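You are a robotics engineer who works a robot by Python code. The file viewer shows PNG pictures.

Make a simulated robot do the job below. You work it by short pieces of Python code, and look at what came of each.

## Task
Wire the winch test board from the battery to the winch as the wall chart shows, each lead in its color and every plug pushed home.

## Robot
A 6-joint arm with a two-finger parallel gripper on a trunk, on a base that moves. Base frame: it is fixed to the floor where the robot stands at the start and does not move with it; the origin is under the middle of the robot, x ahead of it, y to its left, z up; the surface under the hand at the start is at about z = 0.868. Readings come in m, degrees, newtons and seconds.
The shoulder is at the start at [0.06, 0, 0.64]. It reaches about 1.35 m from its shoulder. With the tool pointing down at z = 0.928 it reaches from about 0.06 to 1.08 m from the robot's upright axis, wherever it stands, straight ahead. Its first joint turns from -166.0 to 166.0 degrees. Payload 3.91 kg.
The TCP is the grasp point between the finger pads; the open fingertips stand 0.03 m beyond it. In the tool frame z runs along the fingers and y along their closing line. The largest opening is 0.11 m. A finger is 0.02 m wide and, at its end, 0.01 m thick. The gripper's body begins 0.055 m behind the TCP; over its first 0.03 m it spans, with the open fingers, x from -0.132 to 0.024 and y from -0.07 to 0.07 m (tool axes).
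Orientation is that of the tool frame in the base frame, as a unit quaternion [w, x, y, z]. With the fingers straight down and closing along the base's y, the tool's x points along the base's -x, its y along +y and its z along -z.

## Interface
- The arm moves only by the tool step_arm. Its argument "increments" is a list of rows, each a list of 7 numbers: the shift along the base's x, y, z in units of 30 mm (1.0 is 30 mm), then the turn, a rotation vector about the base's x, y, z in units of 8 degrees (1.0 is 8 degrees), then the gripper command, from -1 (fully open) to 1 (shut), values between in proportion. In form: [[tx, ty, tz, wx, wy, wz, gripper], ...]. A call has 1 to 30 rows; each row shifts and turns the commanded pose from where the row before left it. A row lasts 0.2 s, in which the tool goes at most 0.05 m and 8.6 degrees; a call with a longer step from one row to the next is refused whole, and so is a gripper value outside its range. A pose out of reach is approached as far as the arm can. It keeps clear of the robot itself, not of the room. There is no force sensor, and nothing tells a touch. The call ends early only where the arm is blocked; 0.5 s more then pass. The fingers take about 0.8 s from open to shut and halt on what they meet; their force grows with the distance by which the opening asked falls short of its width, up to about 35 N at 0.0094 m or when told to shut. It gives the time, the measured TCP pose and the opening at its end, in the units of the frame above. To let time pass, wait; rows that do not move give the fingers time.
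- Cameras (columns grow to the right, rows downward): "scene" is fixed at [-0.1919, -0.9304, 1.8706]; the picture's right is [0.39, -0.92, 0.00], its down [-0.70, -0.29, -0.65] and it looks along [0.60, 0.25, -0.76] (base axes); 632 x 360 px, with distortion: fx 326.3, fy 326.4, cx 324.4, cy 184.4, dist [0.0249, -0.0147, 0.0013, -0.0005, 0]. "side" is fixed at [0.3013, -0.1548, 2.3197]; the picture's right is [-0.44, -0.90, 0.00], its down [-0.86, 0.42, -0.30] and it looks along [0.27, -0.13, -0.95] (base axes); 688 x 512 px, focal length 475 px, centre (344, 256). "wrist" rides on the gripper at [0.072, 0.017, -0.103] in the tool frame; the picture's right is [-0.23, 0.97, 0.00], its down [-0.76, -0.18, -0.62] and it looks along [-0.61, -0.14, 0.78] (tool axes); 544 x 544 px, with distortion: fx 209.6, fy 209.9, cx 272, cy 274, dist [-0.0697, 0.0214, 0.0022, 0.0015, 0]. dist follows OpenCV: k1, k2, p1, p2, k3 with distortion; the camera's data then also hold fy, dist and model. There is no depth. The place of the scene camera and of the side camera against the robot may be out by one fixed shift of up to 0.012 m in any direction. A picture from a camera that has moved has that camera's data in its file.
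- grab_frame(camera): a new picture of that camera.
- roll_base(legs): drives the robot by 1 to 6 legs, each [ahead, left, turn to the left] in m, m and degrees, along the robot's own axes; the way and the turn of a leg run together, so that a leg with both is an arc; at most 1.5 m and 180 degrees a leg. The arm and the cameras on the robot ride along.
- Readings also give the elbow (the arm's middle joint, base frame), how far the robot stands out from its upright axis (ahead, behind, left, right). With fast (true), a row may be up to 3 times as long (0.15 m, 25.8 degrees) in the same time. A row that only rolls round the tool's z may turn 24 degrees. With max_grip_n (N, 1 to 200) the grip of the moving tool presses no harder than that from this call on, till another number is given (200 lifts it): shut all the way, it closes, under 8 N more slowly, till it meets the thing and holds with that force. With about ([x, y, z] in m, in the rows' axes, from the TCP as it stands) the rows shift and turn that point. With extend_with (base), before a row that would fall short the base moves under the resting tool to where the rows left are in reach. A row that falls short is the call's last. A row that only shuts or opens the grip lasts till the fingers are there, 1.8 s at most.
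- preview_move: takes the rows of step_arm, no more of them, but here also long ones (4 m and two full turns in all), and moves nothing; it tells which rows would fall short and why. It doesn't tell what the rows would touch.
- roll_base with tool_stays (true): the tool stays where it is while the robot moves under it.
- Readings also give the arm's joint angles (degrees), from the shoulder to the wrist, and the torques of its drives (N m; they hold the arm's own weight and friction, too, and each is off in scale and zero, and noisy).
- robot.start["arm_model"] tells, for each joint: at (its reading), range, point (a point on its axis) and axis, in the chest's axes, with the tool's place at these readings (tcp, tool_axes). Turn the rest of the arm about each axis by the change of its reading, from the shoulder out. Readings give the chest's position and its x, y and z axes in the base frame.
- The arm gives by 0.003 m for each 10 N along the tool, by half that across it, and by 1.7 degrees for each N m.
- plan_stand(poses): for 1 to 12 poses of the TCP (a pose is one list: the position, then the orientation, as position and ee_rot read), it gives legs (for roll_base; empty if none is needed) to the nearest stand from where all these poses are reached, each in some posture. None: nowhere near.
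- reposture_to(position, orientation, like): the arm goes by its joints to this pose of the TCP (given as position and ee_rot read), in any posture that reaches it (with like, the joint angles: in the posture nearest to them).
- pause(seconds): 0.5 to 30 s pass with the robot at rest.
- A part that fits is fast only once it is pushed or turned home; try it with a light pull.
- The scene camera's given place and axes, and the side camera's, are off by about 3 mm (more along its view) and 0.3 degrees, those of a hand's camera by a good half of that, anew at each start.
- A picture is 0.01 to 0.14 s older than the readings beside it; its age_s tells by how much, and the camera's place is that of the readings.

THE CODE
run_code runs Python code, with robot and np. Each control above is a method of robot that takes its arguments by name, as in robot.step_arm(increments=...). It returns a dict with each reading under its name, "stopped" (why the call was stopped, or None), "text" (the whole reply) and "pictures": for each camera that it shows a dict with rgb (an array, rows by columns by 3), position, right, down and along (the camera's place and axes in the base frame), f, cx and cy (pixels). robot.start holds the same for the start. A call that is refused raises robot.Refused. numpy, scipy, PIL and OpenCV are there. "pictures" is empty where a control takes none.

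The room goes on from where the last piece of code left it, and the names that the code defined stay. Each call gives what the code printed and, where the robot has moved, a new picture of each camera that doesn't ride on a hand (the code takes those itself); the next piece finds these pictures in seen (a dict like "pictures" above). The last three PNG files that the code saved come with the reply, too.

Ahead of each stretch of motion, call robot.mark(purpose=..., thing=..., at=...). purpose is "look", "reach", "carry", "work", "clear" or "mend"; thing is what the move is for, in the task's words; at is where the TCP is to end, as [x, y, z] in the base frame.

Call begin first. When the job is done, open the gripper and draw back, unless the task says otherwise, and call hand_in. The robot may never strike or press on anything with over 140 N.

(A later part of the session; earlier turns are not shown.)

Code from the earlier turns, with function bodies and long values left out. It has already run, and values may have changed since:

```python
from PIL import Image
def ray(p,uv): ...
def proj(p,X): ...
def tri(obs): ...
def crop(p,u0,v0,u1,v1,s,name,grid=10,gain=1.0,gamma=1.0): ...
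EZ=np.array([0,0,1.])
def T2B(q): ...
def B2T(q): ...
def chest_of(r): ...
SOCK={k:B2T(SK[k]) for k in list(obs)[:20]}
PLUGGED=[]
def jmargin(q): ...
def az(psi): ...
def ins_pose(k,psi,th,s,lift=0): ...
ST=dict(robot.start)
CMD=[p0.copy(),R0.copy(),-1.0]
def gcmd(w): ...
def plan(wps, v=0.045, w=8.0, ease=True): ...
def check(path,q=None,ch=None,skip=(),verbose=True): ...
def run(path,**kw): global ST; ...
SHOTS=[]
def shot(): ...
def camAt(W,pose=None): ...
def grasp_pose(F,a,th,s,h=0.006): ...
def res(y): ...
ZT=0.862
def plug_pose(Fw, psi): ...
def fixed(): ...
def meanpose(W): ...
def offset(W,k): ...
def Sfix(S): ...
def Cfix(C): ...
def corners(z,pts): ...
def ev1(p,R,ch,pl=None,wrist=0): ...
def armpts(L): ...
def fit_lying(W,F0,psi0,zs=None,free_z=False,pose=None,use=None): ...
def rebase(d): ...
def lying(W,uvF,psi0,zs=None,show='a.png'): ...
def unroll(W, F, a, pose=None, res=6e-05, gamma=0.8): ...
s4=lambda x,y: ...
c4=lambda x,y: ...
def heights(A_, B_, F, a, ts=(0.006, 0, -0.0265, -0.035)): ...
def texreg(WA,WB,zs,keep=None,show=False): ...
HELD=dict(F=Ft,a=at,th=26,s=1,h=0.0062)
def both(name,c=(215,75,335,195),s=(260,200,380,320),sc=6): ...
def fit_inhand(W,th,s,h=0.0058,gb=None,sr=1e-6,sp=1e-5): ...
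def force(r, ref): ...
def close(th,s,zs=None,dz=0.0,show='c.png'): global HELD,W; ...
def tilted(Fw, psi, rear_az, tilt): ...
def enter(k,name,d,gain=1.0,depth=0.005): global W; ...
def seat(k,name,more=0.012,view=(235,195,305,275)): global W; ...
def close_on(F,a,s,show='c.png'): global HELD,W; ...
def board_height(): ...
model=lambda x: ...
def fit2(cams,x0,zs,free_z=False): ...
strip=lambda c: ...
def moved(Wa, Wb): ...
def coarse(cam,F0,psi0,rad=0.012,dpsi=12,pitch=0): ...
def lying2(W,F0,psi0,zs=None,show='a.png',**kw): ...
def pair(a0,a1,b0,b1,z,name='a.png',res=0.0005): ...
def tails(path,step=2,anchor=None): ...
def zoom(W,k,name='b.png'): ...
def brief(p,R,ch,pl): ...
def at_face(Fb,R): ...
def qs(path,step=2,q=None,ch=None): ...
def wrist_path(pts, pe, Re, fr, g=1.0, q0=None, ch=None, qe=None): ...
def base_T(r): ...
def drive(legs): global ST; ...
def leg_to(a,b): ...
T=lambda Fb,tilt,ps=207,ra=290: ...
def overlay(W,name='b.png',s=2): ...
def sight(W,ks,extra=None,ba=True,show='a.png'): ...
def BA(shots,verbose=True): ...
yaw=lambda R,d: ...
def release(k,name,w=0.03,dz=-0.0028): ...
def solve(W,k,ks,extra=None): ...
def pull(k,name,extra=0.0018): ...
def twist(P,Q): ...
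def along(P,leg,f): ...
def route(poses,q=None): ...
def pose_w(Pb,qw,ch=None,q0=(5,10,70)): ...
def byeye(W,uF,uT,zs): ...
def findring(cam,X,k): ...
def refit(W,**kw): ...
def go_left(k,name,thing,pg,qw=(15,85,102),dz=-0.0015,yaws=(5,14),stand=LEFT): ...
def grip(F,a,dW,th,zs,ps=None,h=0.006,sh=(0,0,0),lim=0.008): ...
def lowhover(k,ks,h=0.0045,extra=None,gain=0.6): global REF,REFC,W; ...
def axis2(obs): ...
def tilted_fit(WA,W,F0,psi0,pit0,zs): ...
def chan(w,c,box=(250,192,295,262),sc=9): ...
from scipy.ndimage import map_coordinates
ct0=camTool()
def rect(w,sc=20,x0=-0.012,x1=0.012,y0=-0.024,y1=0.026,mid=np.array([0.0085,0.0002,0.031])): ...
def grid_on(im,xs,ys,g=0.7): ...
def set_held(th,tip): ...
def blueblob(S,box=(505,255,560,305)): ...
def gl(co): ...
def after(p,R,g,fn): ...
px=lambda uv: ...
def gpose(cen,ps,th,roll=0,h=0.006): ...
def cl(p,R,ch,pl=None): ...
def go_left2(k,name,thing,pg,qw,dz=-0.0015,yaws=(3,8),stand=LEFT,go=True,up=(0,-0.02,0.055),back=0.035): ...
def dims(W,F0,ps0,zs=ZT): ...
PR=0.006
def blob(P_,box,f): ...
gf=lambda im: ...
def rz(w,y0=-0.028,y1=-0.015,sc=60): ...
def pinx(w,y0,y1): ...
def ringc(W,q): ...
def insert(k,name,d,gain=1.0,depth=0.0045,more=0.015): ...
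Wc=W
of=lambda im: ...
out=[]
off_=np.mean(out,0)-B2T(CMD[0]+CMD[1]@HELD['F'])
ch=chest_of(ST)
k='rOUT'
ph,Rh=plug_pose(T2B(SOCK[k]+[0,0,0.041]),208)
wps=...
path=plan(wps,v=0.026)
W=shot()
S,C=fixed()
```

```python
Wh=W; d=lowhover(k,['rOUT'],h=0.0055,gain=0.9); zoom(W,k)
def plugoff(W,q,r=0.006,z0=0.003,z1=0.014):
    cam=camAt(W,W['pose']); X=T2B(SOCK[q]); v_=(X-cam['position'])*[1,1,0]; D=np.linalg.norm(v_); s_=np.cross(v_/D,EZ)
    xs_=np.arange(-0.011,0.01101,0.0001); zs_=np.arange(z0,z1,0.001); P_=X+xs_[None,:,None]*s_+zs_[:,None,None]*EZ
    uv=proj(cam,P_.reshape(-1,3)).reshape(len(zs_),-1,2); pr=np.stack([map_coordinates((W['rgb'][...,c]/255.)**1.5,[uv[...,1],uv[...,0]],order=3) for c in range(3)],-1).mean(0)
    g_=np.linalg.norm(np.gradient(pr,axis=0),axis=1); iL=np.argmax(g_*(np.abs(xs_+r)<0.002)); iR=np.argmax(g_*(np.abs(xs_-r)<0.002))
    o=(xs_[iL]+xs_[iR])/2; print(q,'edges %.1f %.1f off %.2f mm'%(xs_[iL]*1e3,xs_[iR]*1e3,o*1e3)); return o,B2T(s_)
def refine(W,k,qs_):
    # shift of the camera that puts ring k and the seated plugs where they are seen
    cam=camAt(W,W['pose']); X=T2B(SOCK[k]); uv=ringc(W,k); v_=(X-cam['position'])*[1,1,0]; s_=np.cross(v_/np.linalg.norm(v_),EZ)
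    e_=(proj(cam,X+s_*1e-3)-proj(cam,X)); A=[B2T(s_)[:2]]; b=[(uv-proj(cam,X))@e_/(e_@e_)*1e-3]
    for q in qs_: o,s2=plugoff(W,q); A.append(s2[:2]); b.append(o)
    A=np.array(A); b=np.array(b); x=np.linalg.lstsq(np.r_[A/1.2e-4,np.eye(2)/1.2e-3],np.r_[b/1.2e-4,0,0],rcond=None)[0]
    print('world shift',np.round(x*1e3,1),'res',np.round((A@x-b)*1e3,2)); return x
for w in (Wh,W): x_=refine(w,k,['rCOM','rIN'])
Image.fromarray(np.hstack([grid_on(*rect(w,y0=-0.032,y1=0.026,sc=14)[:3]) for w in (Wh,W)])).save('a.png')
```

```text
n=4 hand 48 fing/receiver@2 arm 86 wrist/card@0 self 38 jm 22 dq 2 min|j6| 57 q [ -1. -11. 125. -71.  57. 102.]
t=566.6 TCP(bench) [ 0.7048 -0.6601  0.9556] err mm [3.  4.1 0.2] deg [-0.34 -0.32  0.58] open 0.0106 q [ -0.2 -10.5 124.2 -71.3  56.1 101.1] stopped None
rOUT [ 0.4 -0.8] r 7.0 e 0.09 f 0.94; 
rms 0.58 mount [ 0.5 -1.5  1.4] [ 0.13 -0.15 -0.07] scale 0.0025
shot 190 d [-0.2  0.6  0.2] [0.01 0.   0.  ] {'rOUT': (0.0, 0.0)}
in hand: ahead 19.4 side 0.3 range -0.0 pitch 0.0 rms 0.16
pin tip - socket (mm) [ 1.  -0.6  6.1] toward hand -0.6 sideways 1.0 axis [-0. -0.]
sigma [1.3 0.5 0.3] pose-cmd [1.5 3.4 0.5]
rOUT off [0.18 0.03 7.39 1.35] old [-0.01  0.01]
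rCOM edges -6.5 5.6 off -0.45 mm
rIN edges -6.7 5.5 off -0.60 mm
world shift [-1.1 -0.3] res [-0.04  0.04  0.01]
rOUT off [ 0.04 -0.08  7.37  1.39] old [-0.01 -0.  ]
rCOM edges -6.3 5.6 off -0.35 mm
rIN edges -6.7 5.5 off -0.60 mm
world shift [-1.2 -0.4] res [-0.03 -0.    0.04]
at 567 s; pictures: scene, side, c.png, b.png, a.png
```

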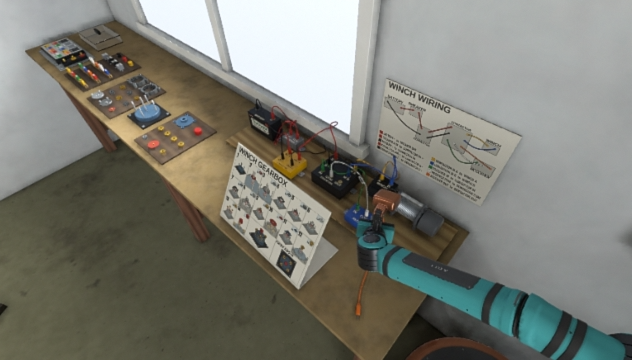

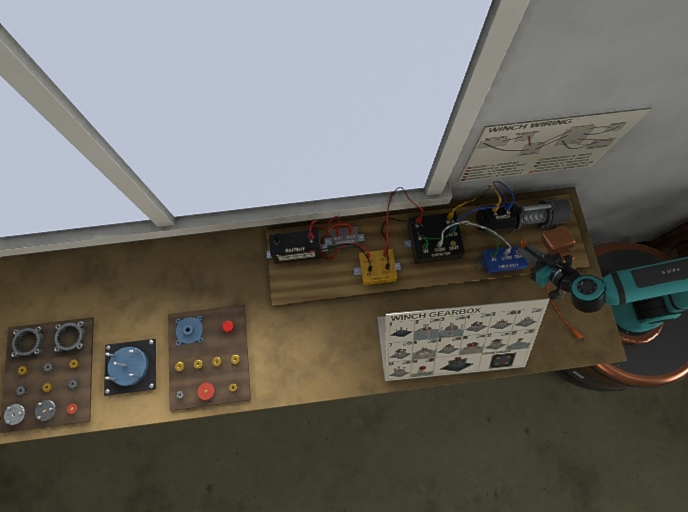

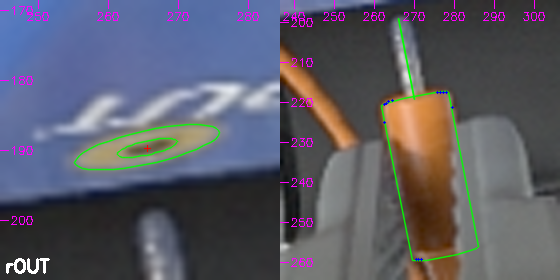

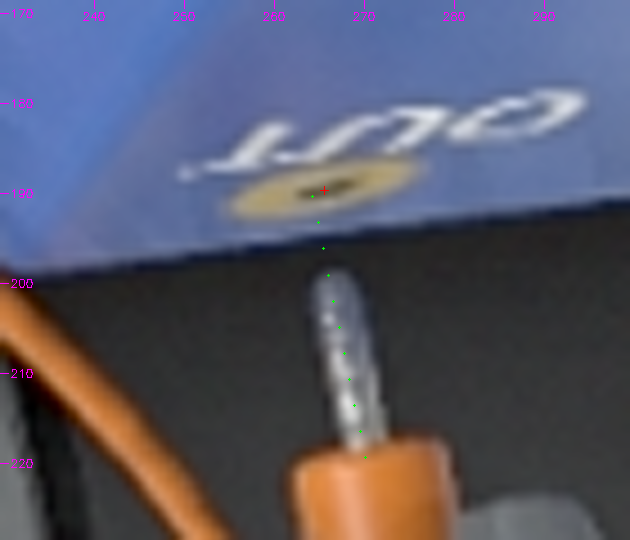

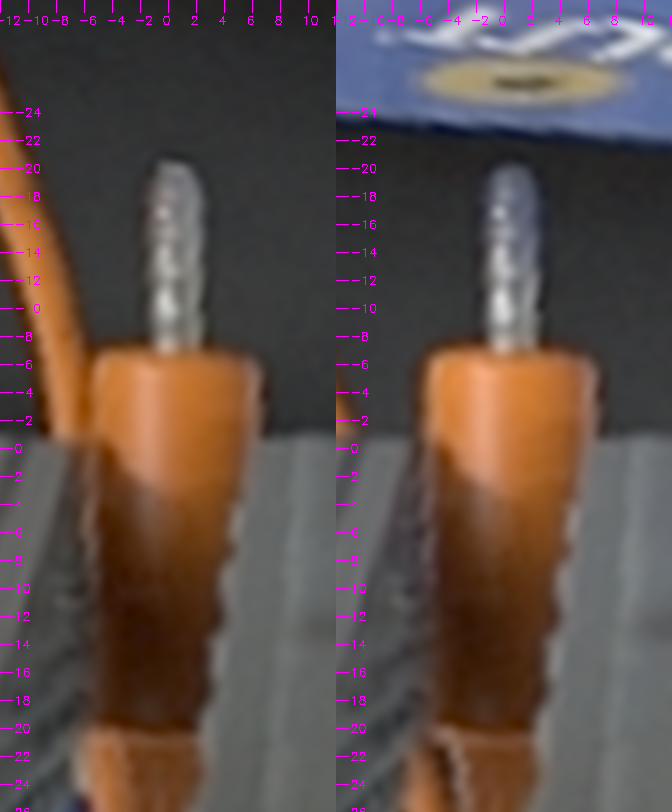

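```python
print(insert(k,'orange plug in receiver OUT',np.array([0.0024,0.0001,0.006]),depth=0.0045,more=0.015))
```

```text
t=567.5 TCP(bench) [ 0.7012 -0.661   0.9453] err mm [1.8 3.3 0.4] deg [-0.29 -0.64  0.27] open 0.0106 q [ -0.7 -10.2 125.1 -72.2  56.1 102.8] stopped None
force [4.1 2.9]
in hand: ahead 19.4 side 0.3 range 0.0 pitch 0.0 rms 0.20
t=568.4 TCP(bench) [ 0.6997 -0.6613  0.9361] err mm [0.3 3.  6.2] deg [ 0.19 -1.16  0.54] open 0.0106 q [ -0.8  -9.8 126.1 -73.9  55.9 105. ] stopped None
press force [21.7 12.1] hand sank 9.2 mm
in hand: ahead 19.4 side 0.4 range -0.0 pitch -0.0 rms 0.13
t=569.1 TCP(bench) [ 0.7001 -0.6609  0.9365] err mm [ 0.7  3.3 -1.2] deg [-0.25 -0.62  0.43] open 0.0106 q [ -0.7  -9.8 125.8 -72.9  55.8 104. ] stopped None
pull force [-0.6  1.8] hand rose 0.4 mm
t=569.6 TCP(bench) [ 0.7027 -0.6608  0.9365] err mm [ 3.3  3.5 -2.7] deg [-0.52 -0.29  0.62] open 0.0106 q [ -0.6  -9.9 125.7 -72.3  55.7 103.5] stopped None
pull force [-9.2 -2. ]
True
at 570 s; pictures: scene, side, b.png, a.png
```

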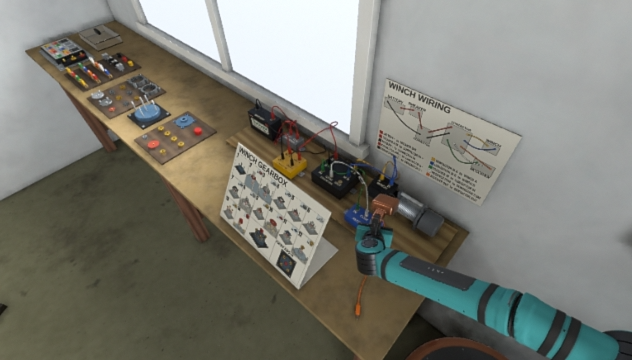

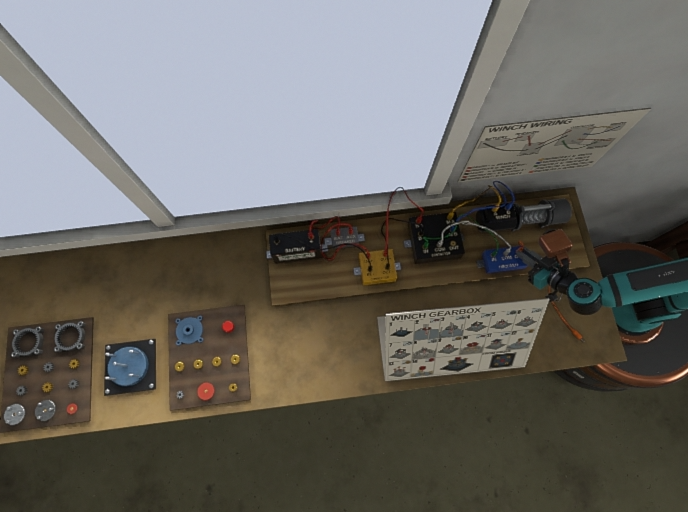

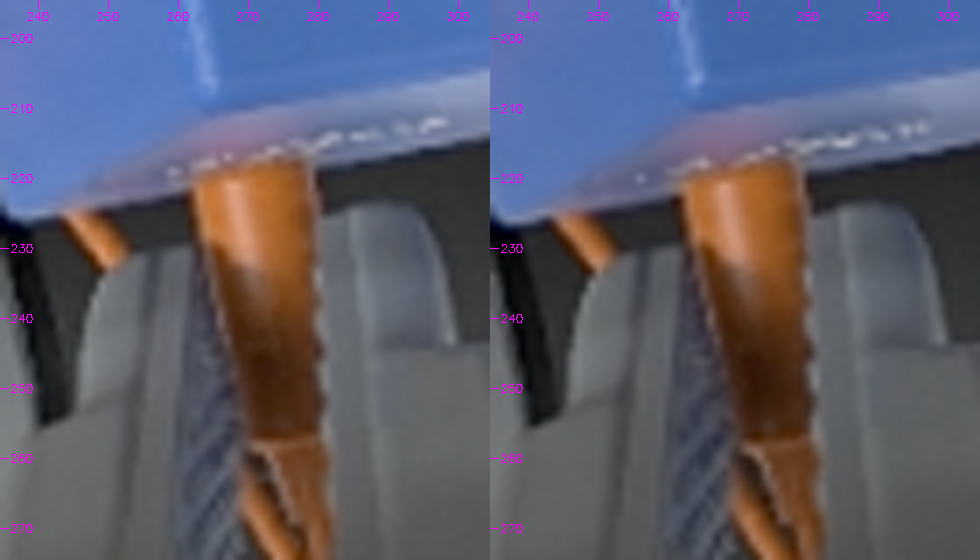

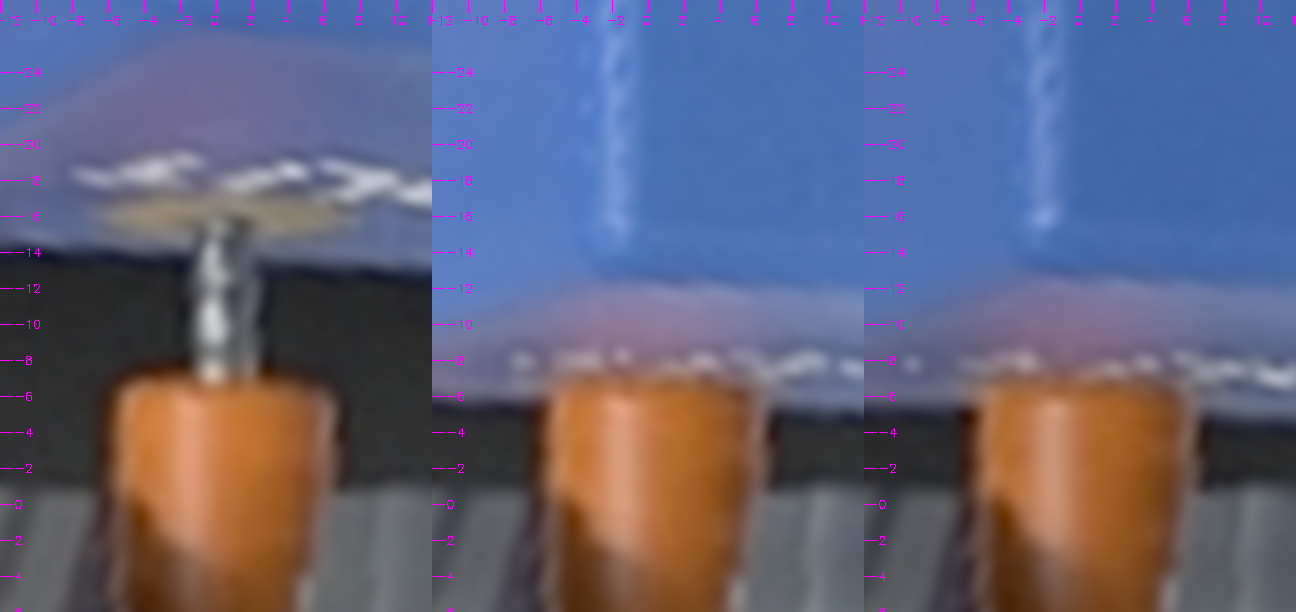

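```python
S,C=pair(0.39,0.59,-0.88,-0.68,ZT+PR,res=0.0003)
for ps in (200,206,212):
    for th in (28,29,30):
        print(ps,th,ev1(*grasp_pose(T2B([0.443,-0.80,ZT+PR]),az(ps),th,1),ch,PLUGGED+['rOUT']))
```

```text
200 28 hand=16 housing/table | q=[  2 -12 123  26  81  62] arm=99 wrist/card self=38
200 29 hand=13 housing/table | q=[  2 -12 124  27  81  61] arm=98 wrist/card self=38
200 30 hand=11 housing/table | q=[  3 -12 124  28  81  61] arm=97 wrist/card self=38
206 28 hand=16 housing/table | q=[  1 -11 122  25  83  57] arm=86 wrist/card self=38
206 29 hand=13 housing/table | q=[  2 -11 122  26  83  57] arm=85 wrist/card self=38
206 30 hand=11 housing/table | q=[  2 -11 122  27  84  56] arm=84 wrist/card self=38
212 28 hand=16 housing/table | q=[  1 -10 121  24  84  53] arm=74 wrist/card self=36
212 29 hand=13 housing/table | q=[  1 -10 121  24  85  52] arm=73 wrist/card self=36
212 30 hand=11 housing/table | q=[  1  -9 121  25  86  52] arm=71 wrist/card self=35
at 570 s; pictures: a.png
```

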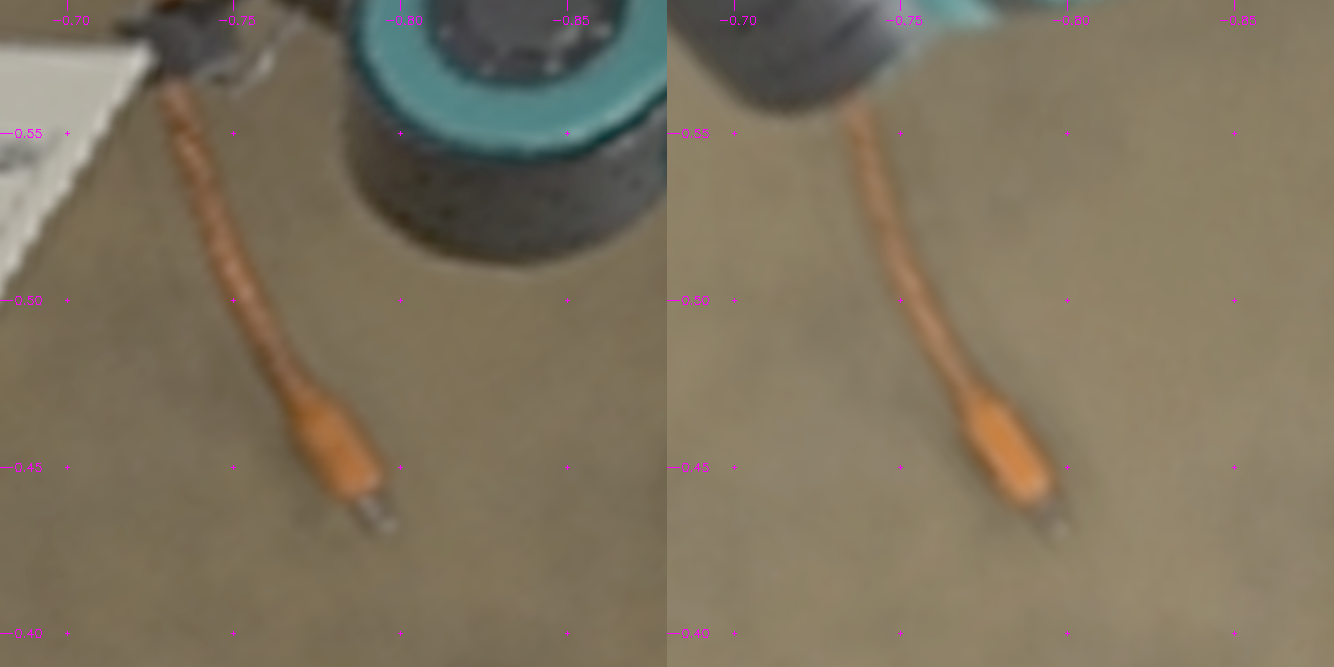

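```python
Fb=T2B([0.441,-0.7895,ZT+PR]); pg,Rg=grasp_pose(Fb,az(210),29,1); ph=pg+[0,0,0.032]
g=gcmd(0.03); dz=-0.0028; p0,R0=CMD[0]+[0,0,dz],CMD[1].copy()
p1=p0-R0[:,2]*0.026+[0,0,0.005]
wp=after(p1,R0,g,lambda:wrist_path([T2B([0.635,-0.70,0.995]),T2B([0.57,-0.745,1.015]),T2B([0.51,-0.772,0.995]),T2B([0.473,-0.777,0.955])],ph,Rg,[[.14,.1,.14],[.45,.4,.45],[.74,.72,.74],[.95,.95,.95]],g=g))
wps=[(p1,R0,g)]+wp
path=plan(wps); c=check(path)
if c['hand']>0.02 and c['arm']>0.03 and c['self']>0.008:
    release(k,'orange plug in receiver OUT',w=0.028,dz=dz)
    robot.mark(purpose='reach',thing='orange lead, second plug',at=[float(v) for v in pg])
    path=plan(wps); run(path[:2]); WA=shot(); run(path[2:]); W=shot()
    F,a,dW=lying2(W,Fb,213)
    u=proj(camAt(WA,meanpose(WA)),T2B(SOCK['rOUT'])).astype(int); crop(WA,u[0]-40,u[1]-30,u[0]+120,u[1]+70,7,'c.png',gamma=0.7)
    S,C=both('b.png',c=(300,130,430,250),s=(405,180,545,300),sc=6)
```

```text
n=14 hand 45 housing/table@13 arm 66 wrist/card@13 self 35 jm 22 dq 10 min|j6| 59 q [  1. -10. 118.  25.  87.  56.]
t=570.3 TCP(bench) [ 0.7021 -0.6593  0.9344] err mm [ 2.7  5.  -2. ] deg [-0.24 -0.55 -0.09] open 0.0275 q [ -0.6  -9.6 125.8 -72.8  56.1 104.4] stopped None
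t=571.6 TCP(bench) [ 0.6567 -0.684   0.9794] err mm [2.5 4.8 0.1] deg [-0.49 -0.47  0.19] open 0.0295 q [ -5.4 -13.8 123.  -62.9  60.4  98.1] stopped None
t=574.5 TCP(bench) [ 0.4713 -0.7717  0.9267] err mm [4.3 2.8 1.6] deg [ 0.3  -0.02  0.35] open 0.0295 q [  1.2  -9.8 117.6  24.7  87.7  54.8] stopped None
face [ 0.4426 -0.7906  0.868 ] psi 213.4 rms 0.37 | by size dz -3.3 | pose-cmd [2.6 2.3 1.9]
at 575 s; pictures: scene, side, a.png, c.png, b.png
```

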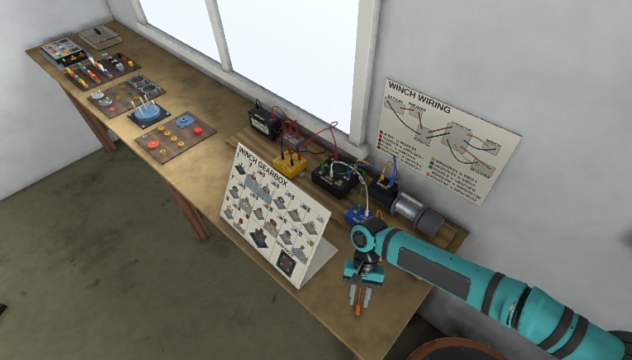

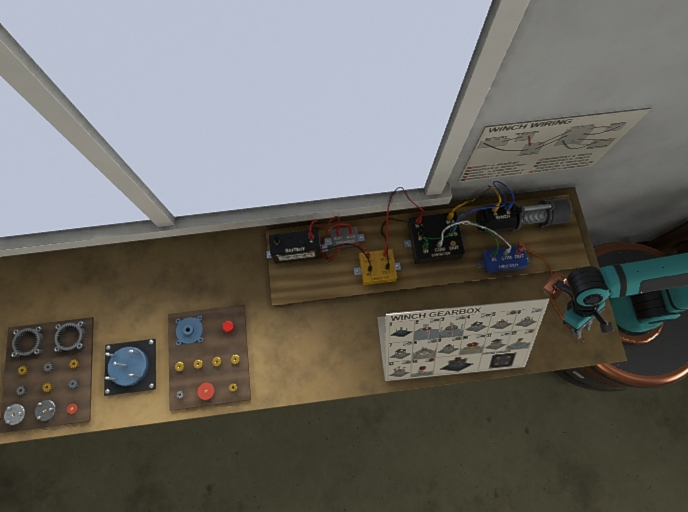

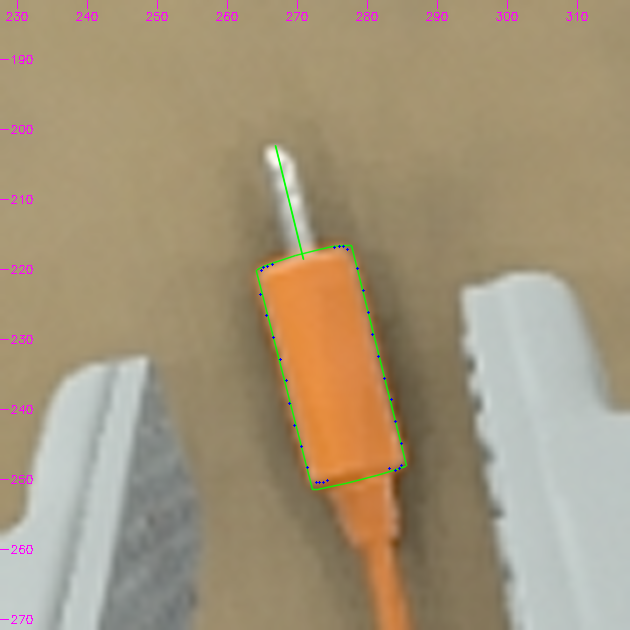

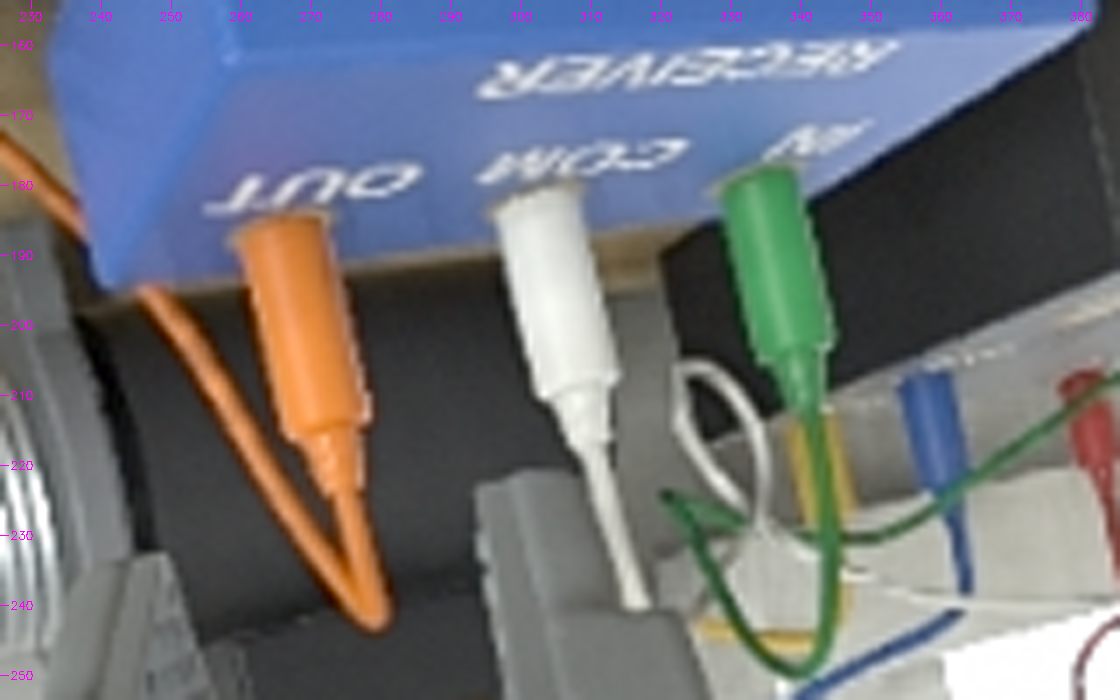

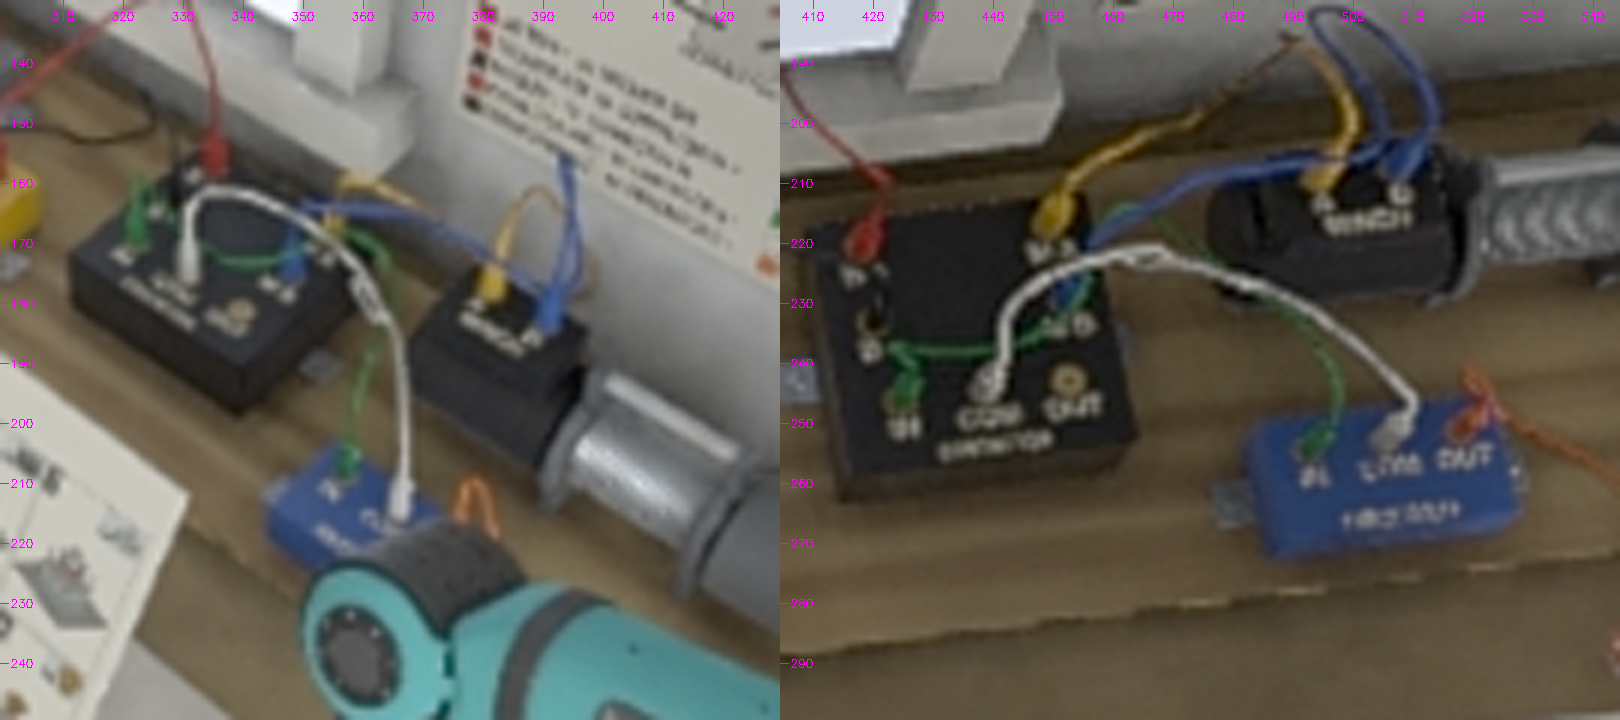

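```python
print(grip(F+a*0.0015,a,dW,29,ZT,ps=212.5,h=0.006)); Wc=W
Image.fromarray(grid_on(*rect(W,y0=-0.028,y1=0.028,sc=14)[:3])).save('a.png'); pinx(W,-0.016,-0.009)
k='kOUT'; p0,R0=CMD[0].copy(),CMD[1].copy()
for ps in (224,227,230,233): print(ps,ev1(*plug_pose(T2B(SOCK[k]),ps),ch))
ph,Rh=plug_pose(T2B(SOCK[k]+[0,0,0.041]),229)
pe,Re,_=T([0.785,-0.555,1.185],25,224,0)
wp=after(p0+[0,0,0.035],R0,1.,lambda:wrist_path([T2B([0.52,-0.77,1.0]),T2B([0.61,-0.745,1.11]),T2B([0.71,-0.67,1.205])],pe,Re,[[.18,.15,.18],[.47,.43,.47],[.78,.76,.78]]))
wps=[(p0+[0,0,0.035],R0,1.)]+wp+[T([0.795,-0.48,1.11],18,227,355),T([0.778,-0.45,1.025],7,229,350),(ph,Rh,1.)]
path=plan(wps,v=0.036); c=check(path); tails(path,3,'rOUT')
```

```text
n=2 hand 12 housing/table@1 arm 65 wrist/card@1 self 35 jm 26 dq 2 min|j6| 85 q [ -0.  -9. 121.  24.  85.  52.]
t=576.0 TCP(bench) [ 0.466  -0.7727  0.8928] err mm [2.1 4.6 0.8] deg [ 0.35 -0.02  0.34] open 0.0295 q [  0.5  -8.7 120.4  24.3  85.1  51.7] stopped None
t=576.6 TCP(bench) [ 0.4674 -0.772   0.8931] err mm [3.6 5.3 1.1] deg [ 0.25 -0.07  0.37] open 0.0107 q [  0.6  -8.7 120.3  24.3  85.2  51.7] stopped None
corner above surface -0.1 mm
in hand: ahead 18.5 side 0.2 range 0.0 pitch 0.0 rms 0.33
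True
pin edges -0.90 1.60 centre 0.35 -> range 2.4, model 3.1
224 hand=16 body/plug rIN | q=[  8   5 108 -72  36  90] arm=47 wrist/plug rIN self=48
227 hand=19 body/plug rIN | q=[  8   4 109 -72  32  88] arm=42 wrist/plug rIN self=49
230 hand=19 body/plug rIN | q=[  9   4 109 -72  29  86] arm=38 wrist/plug rIN self=51
233 hand=19 cam/receiver | q=[ 10   3 110 -71  26  84] arm=35 wrist/plug rIN self=52
n=24 hand 32 housing/table@0 arm 49 wrist/card@22 self 35 jm 28 dq 11 min|j6| 32 q [  9.   3. 106. -65.  32.  79.]
[ 0.44  -0.792  0.887] tail az 33 el 0 | hand az 32 el 61 dist 0.289
[ 0.497 -0.777  0.967] tail az 29 el 14 | hand az 0 el 72 dist 0.229
[ 0.569 -0.751  1.047] tail az 22 el 29 | hand az 296 el 73 dist 0.198
[ 0.643 -0.711  1.122] tail az 14 el 43 | hand az 263 el 63 dist 0.218
[ 0.718 -0.644  1.174] tail az 4 el 55 | hand az 247 el 52 dist 0.260
[ 0.785 -0.556  1.185] tail az 0 el 65 | hand az 239 el 45 dist 0.299
[ 0.795 -0.482  1.113] tail az 355 el 72 | hand az 237 el 39 dist 0.275
[ 0.777 -0.449  1.017] tail az 350 el 84 | hand az 232 el 32 dist 0.233
[ 0.771 -0.446  0.968] tail az 198 el 90 | hand az 229 el 29 dist 0.216
at 577 s; pictures: scene, side, c.png, a.png
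```

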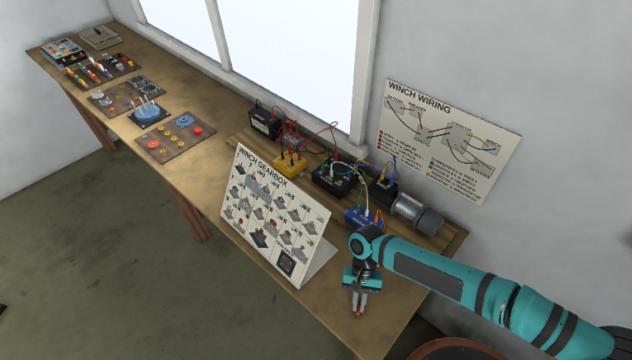

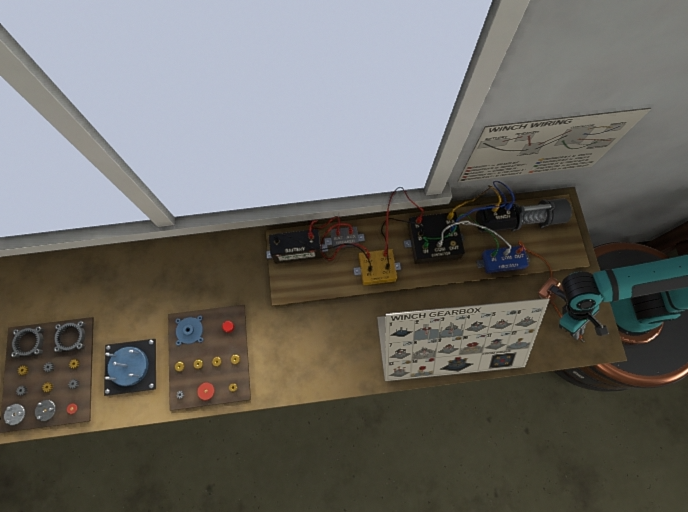

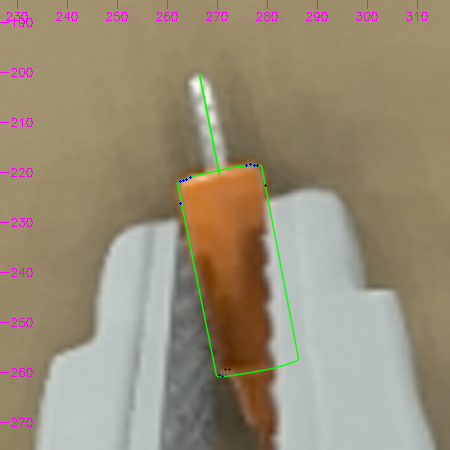

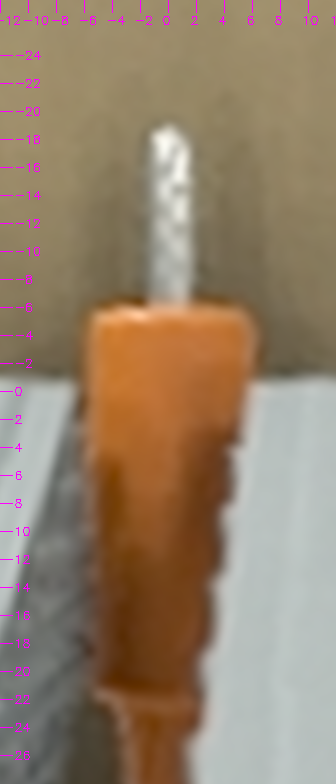

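```python
wps=[(p0+[0,0,0.035],R0,1.)]+wp+[T([0.789,-0.482,1.11],18,227,355),T([0.772,-0.451,1.028],7,229,350),(ph,Rh,1.)]
path=plan(wps,v=0.034); c=check(path)
if c['hand']>0.02 and c['arm']>0.035:
    robot.mark(purpose='carry',thing='orange lead to contactor OUT',at=[float(v) for v in ph])
    run(path); W=shot(); d=solve(W,k,['kOUT'])
    S,C=fixed(); Image.fromarray(np.hstack([W['rgb'],crop(C,300,120,436,256,4,None,gamma=0.7),crop(S,405,170,541,306,4,None,gamma=0.7)])).save('b.png')
    Image.fromarray(np.hstack([grid_on(*rect(w,y0=-0.028,y1=0.028,sc=14)[:3]) for w in (Wc,W)])).save('a.png'); pinx(W,-0.016,-0.009); refine(W,k,['kCOM','kIN'])
```

```text
n=26 hand 30 housing/table@0 arm 47 wrist/card@24 self 35 jm 28 dq 10 min|j6| 32 q [  9.   3. 106. -65.  32.  79.]
t=582.8 TCP(bench) [ 0.758  -0.4591  0.9963] err mm [3.  6.1 0.4] deg [-0.27 -0.36  0.22] open 0.0107 q [  9.    3.1 105.6 -65.   31.4  78.2] stopped None
kOUT [-0.8  0.7] r 7.3 e 0.05 f 1.00; 
rms 0.58 mount [ 0.5 -1.5  1.4] [ 0.13 -0.14 -0.07] scale 0.0025
shot 197 d [-0.4  0.3 -0.3] [0.   0.01 0.  ] {'kOUT': (0.0, -0.0)}
in hand: ahead 18.4 side 0.8 range -0.0 pitch -0.0 rms 0.25
pin tip - socket (mm) [ 1.5  3.9 27. ] toward hand -3.9 sideways -1.4 axis [ 0.4 -0.3]
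sigma [0.9 0.9 0.5] pose-cmd [ 1.4  4.  -0.2]
pin edges -1.50 2.00 centre 0.25 -> range 1.4, model 3.0
kOUT off [-0.02  0.14  7.67  0.94] old [-0.  0.]
kCOM edges -6.2 5.6 off -0.30 mm
kIN edges -6.6 5.8 off -0.40 mm
world shift [-0.9 -0.8] res [-0.06  0.05  0.01]
at 583 s; pictures: scene, side, c.png, b.png, a.png
```

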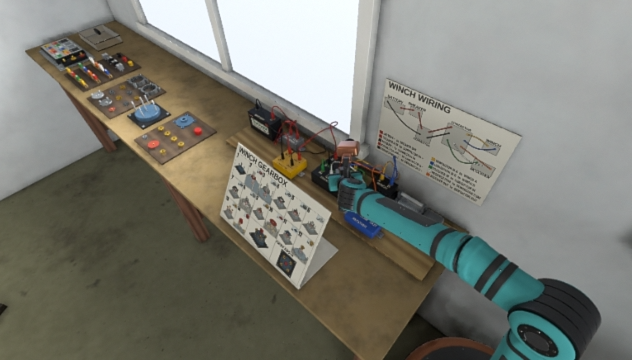

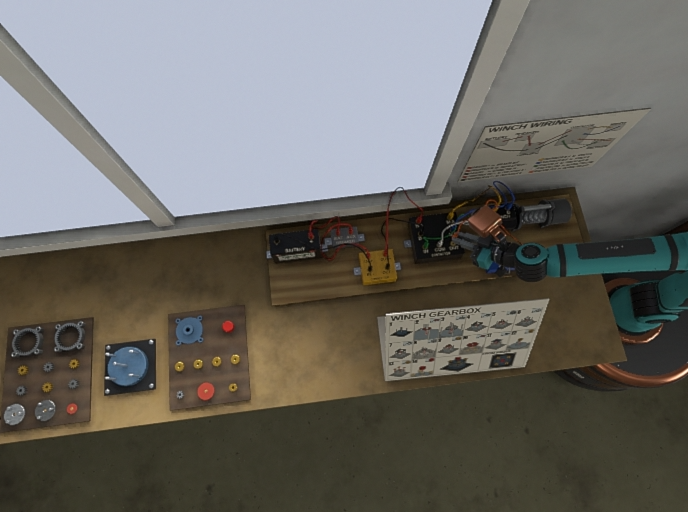

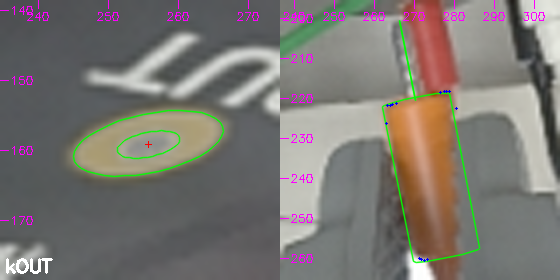

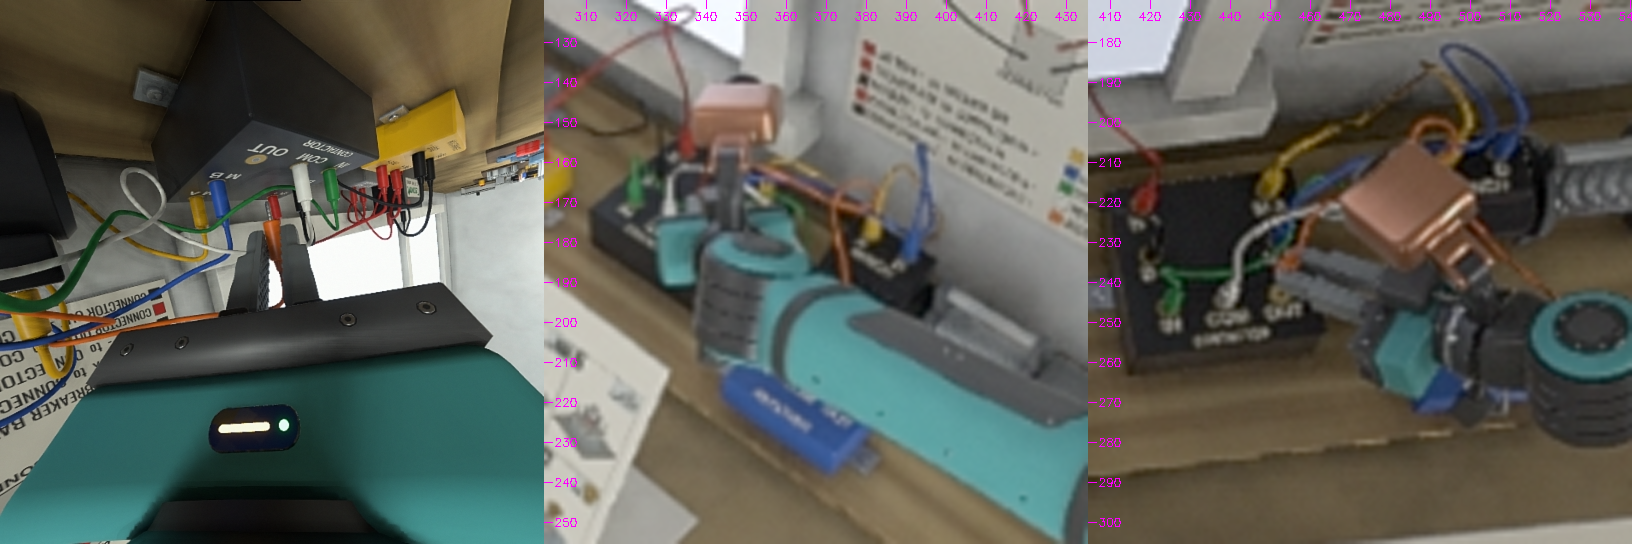

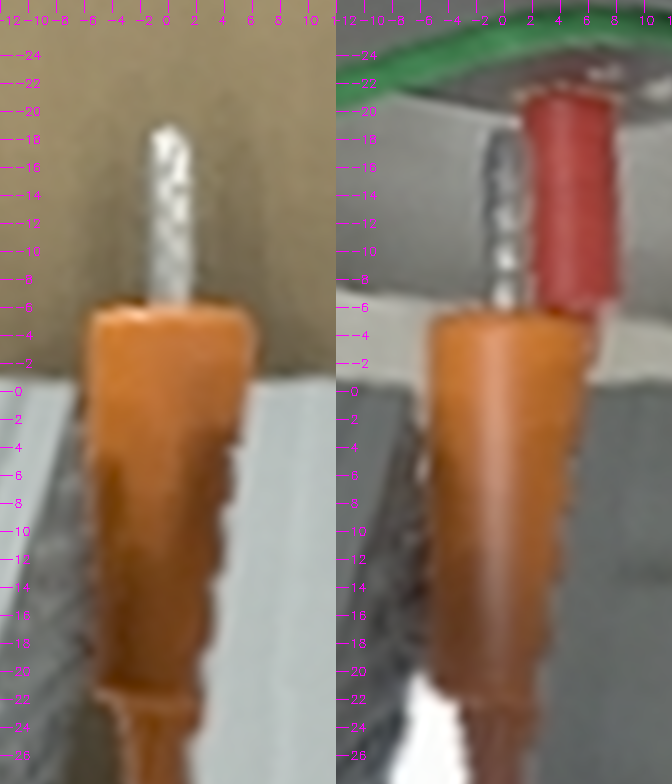

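```python
Wh=W; RH=dict(ST); d=lowhover(k,['kOUT'],h=0.0055,gain=1.1); zoom(W,k); x_=refine(W,k,['kCOM','kIN']); pinx(W,-0.016,-0.009); print('force vs hover',force(ST,RH))
Image.fromarray(np.hstack([grid_on(*rect(W,y0=-0.032,y1=0.022,sc=10)[:3])[:540],W['rgb'][:540]])).save('a.png')
```

```text
n=4 hand 33 body/plug rIN@2 arm 57 wrist/plug rIN@2 self 51 jm 39 dq 3 min|j6| 31 q [  9.   3. 108. -69.  31.  83.]
t=583.8 TCP(bench) [ 0.7555 -0.4648  0.9752] err mm [1.9 4.8 0.8] deg [-0.28 -0.32 -0.07] open 0.0107 q [  8.8   3.2 107.8 -68.5  30.9  83.1] stopped None
kOUT [-0.6 -0.9] r 7.0 e 0.09 f 0.94; 
rms 0.58 mount [ 0.5 -1.5  1.4] [ 0.13 -0.15 -0.07] scale 0.0025
shot 198 d [-0.3  0.4  0.4] [0.01 0.   0.  ] {'kOUT': (0.0, 0.0)}
in hand: ahead 17.9 side 0.3 range 0.0 pitch 0.0 rms 0.32
pin tip - socket (mm) [-0.5 -0.7  6.9] toward hand 0.9 sideways 0.1 axis [-0.1  0. ]
sigma [1.  0.9 0.3] pose-cmd [1.  3.7 0.8]
kOUT off [ 0.15 -0.04  7.47  1.16] old [-0.01 -0.  ]
kCOM edges -6.3 5.8 off -0.25 mm
kIN edges -7.9 5.7 off -1.10 mm
world shift [-2.  -1.7] res [ 0.03 -0.29  0.26]
pin edges -1.60 1.60 centre -0.00 -> range -1.0, model 3.0
force vs hover [-0.7  1.3]
at 584 s; pictures: scene, side, c.png, b.png, a.png
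```

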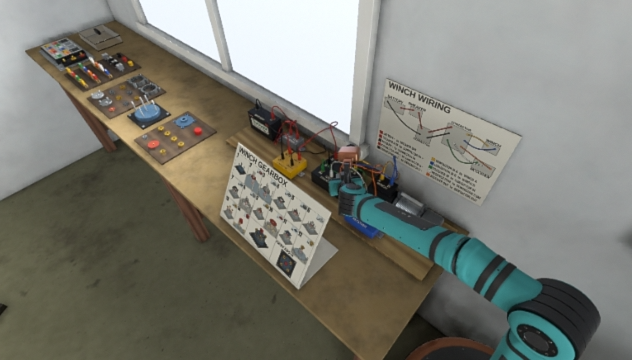

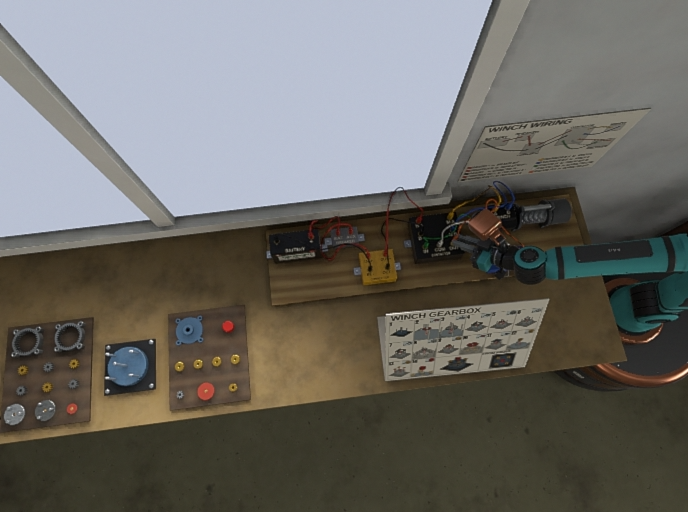

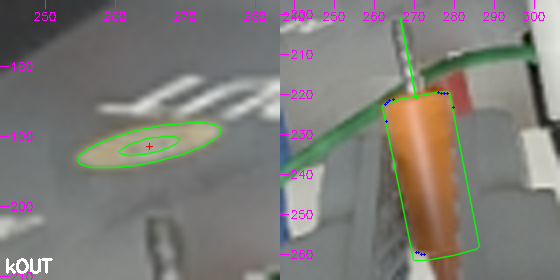

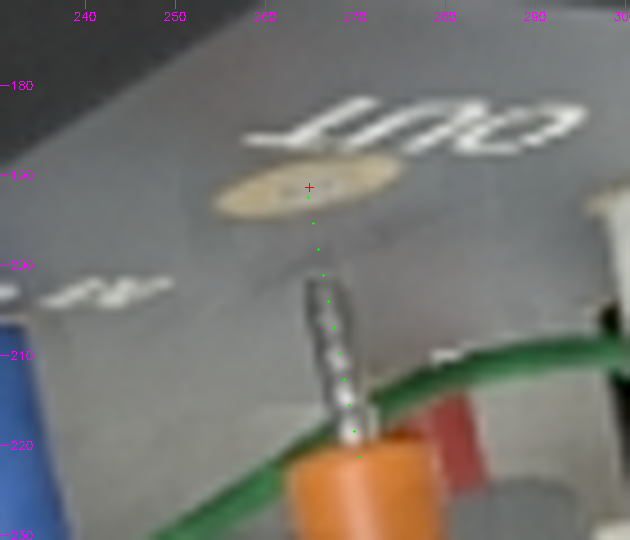

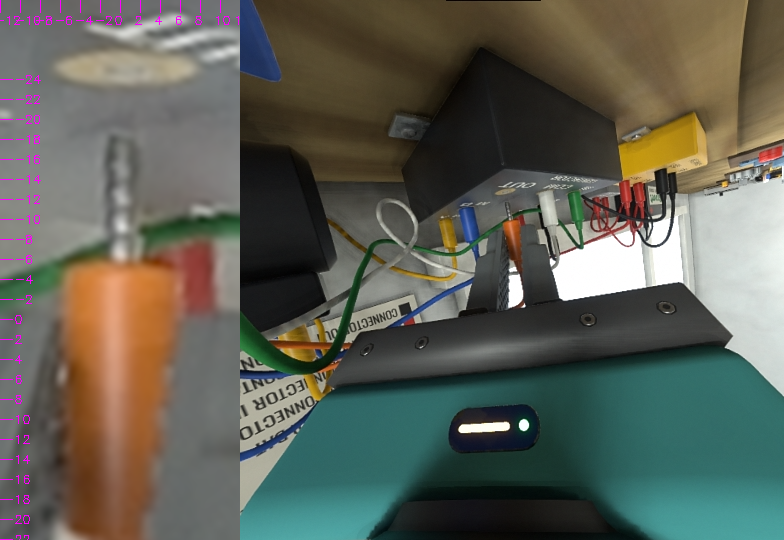

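```python
print(insert(k,'orange plug in contactor OUT',np.array([0.0,-0.0005,0.0067]),depth=0.0045,more=0.015))
```

```text
t=584.7 TCP(bench) [ 0.7554 -0.4655  0.9676] err mm [1.8 3.6 4.4] deg [ 0.59 -0.74  0.22] open 0.0107 q [  8.8   3.3 108.7 -71.7  30.3  86.4] stopped None
force [16.8  9.5]
in hand: ahead 18.1 side 0.2 range 0.0 pitch 0.0 rms 0.37
force high, stopping
False
at 585 s; pictures: scene, side, b.png, a.png
```

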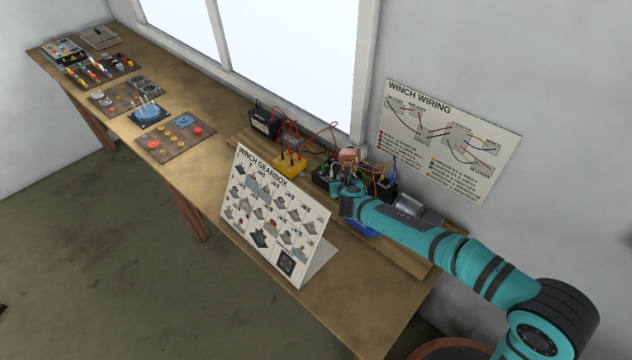

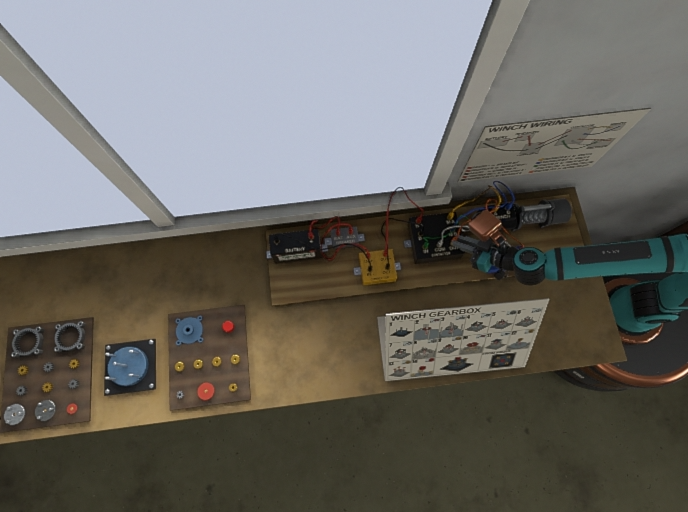

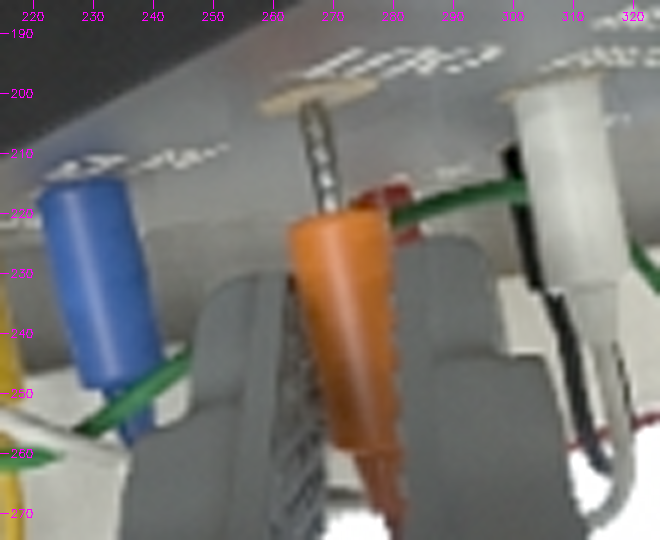

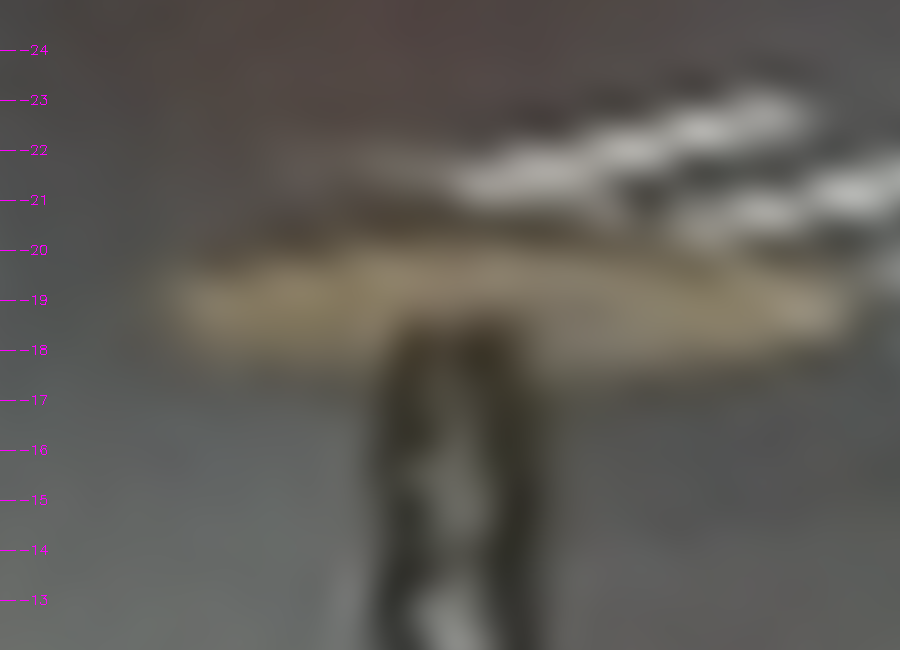

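```python
W['pose']=meanpose(W)
for it in range(2):
    cam=camAt(W,W['pose']); X=T2B(SOCK[k]); mid,e1,e2,e3,D=rect(W,sc=1)[3]; uv=proj(ct0,mid+e1*0.0011+e2*-0.0188)
    r_=ray(cam,uv); t_=(X-cam['position'])@r_; W['pose']=(W['pose'][0]+X-(cam['position']+r_*t_),W['pose'][1])
print(np.round(B2T(W['pose'][0]-meanpose(W)[0])*1e3,1))
A=[];b=[]
for q_,r0 in (('kCOM',0.006),('kIN',0.006),('MB',0.0065),('MA',0.0065)):
    o,s2=plugoff(W,q_,r0,0.003,0.016); v_=B2T((X-cam['position'])*[1,1,0]); v_/=np.linalg.norm(v_); print('   range shift %.1f (weight %.2f)'%(o/(s2@v_)*1e3,s2@v_)); A.append(s2@v_); b.append(o)
print('fit',np.dot(A,b)/np.dot(A,A)*1e3); d=offset(W,k)
for w in (Wh,SHOTS[-2]):
    for q_,r0 in (('MB',0.0065),('MA',0.0065)): plugoff(w,q_,r0,0.003,0.016)
```

```text
[0.2 0.3 1.9]
kCOM edges -6.0 5.6 off -0.20 mm
   range shift -1.1 (weight 0.17)
kIN edges -6.3 5.6 off -0.35 mm
   range shift -1.2 (weight 0.29)
MB edges -6.1 6.6 off 0.25 mm
   range shift -1.3 (weight -0.19)
MA edges -6.2 6.9 off 0.35 mm
   range shift -1.2 (weight -0.29)
fit -1.214546748571602
pin tip - socket (mm) [ 0.2 -1.   0.3] toward hand 0.6 sideways 0.8 axis [0.4 0.8]
MB edges -5.9 6.6 off 0.35 mm
MA edges -6.1 7.0 off 0.45 mm
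MB edges -6.0 6.7 off 0.35 mm
MA edges -6.0 7.1 off 0.55 mm
at 585 s; pictures: none, as the robot has not moved
```

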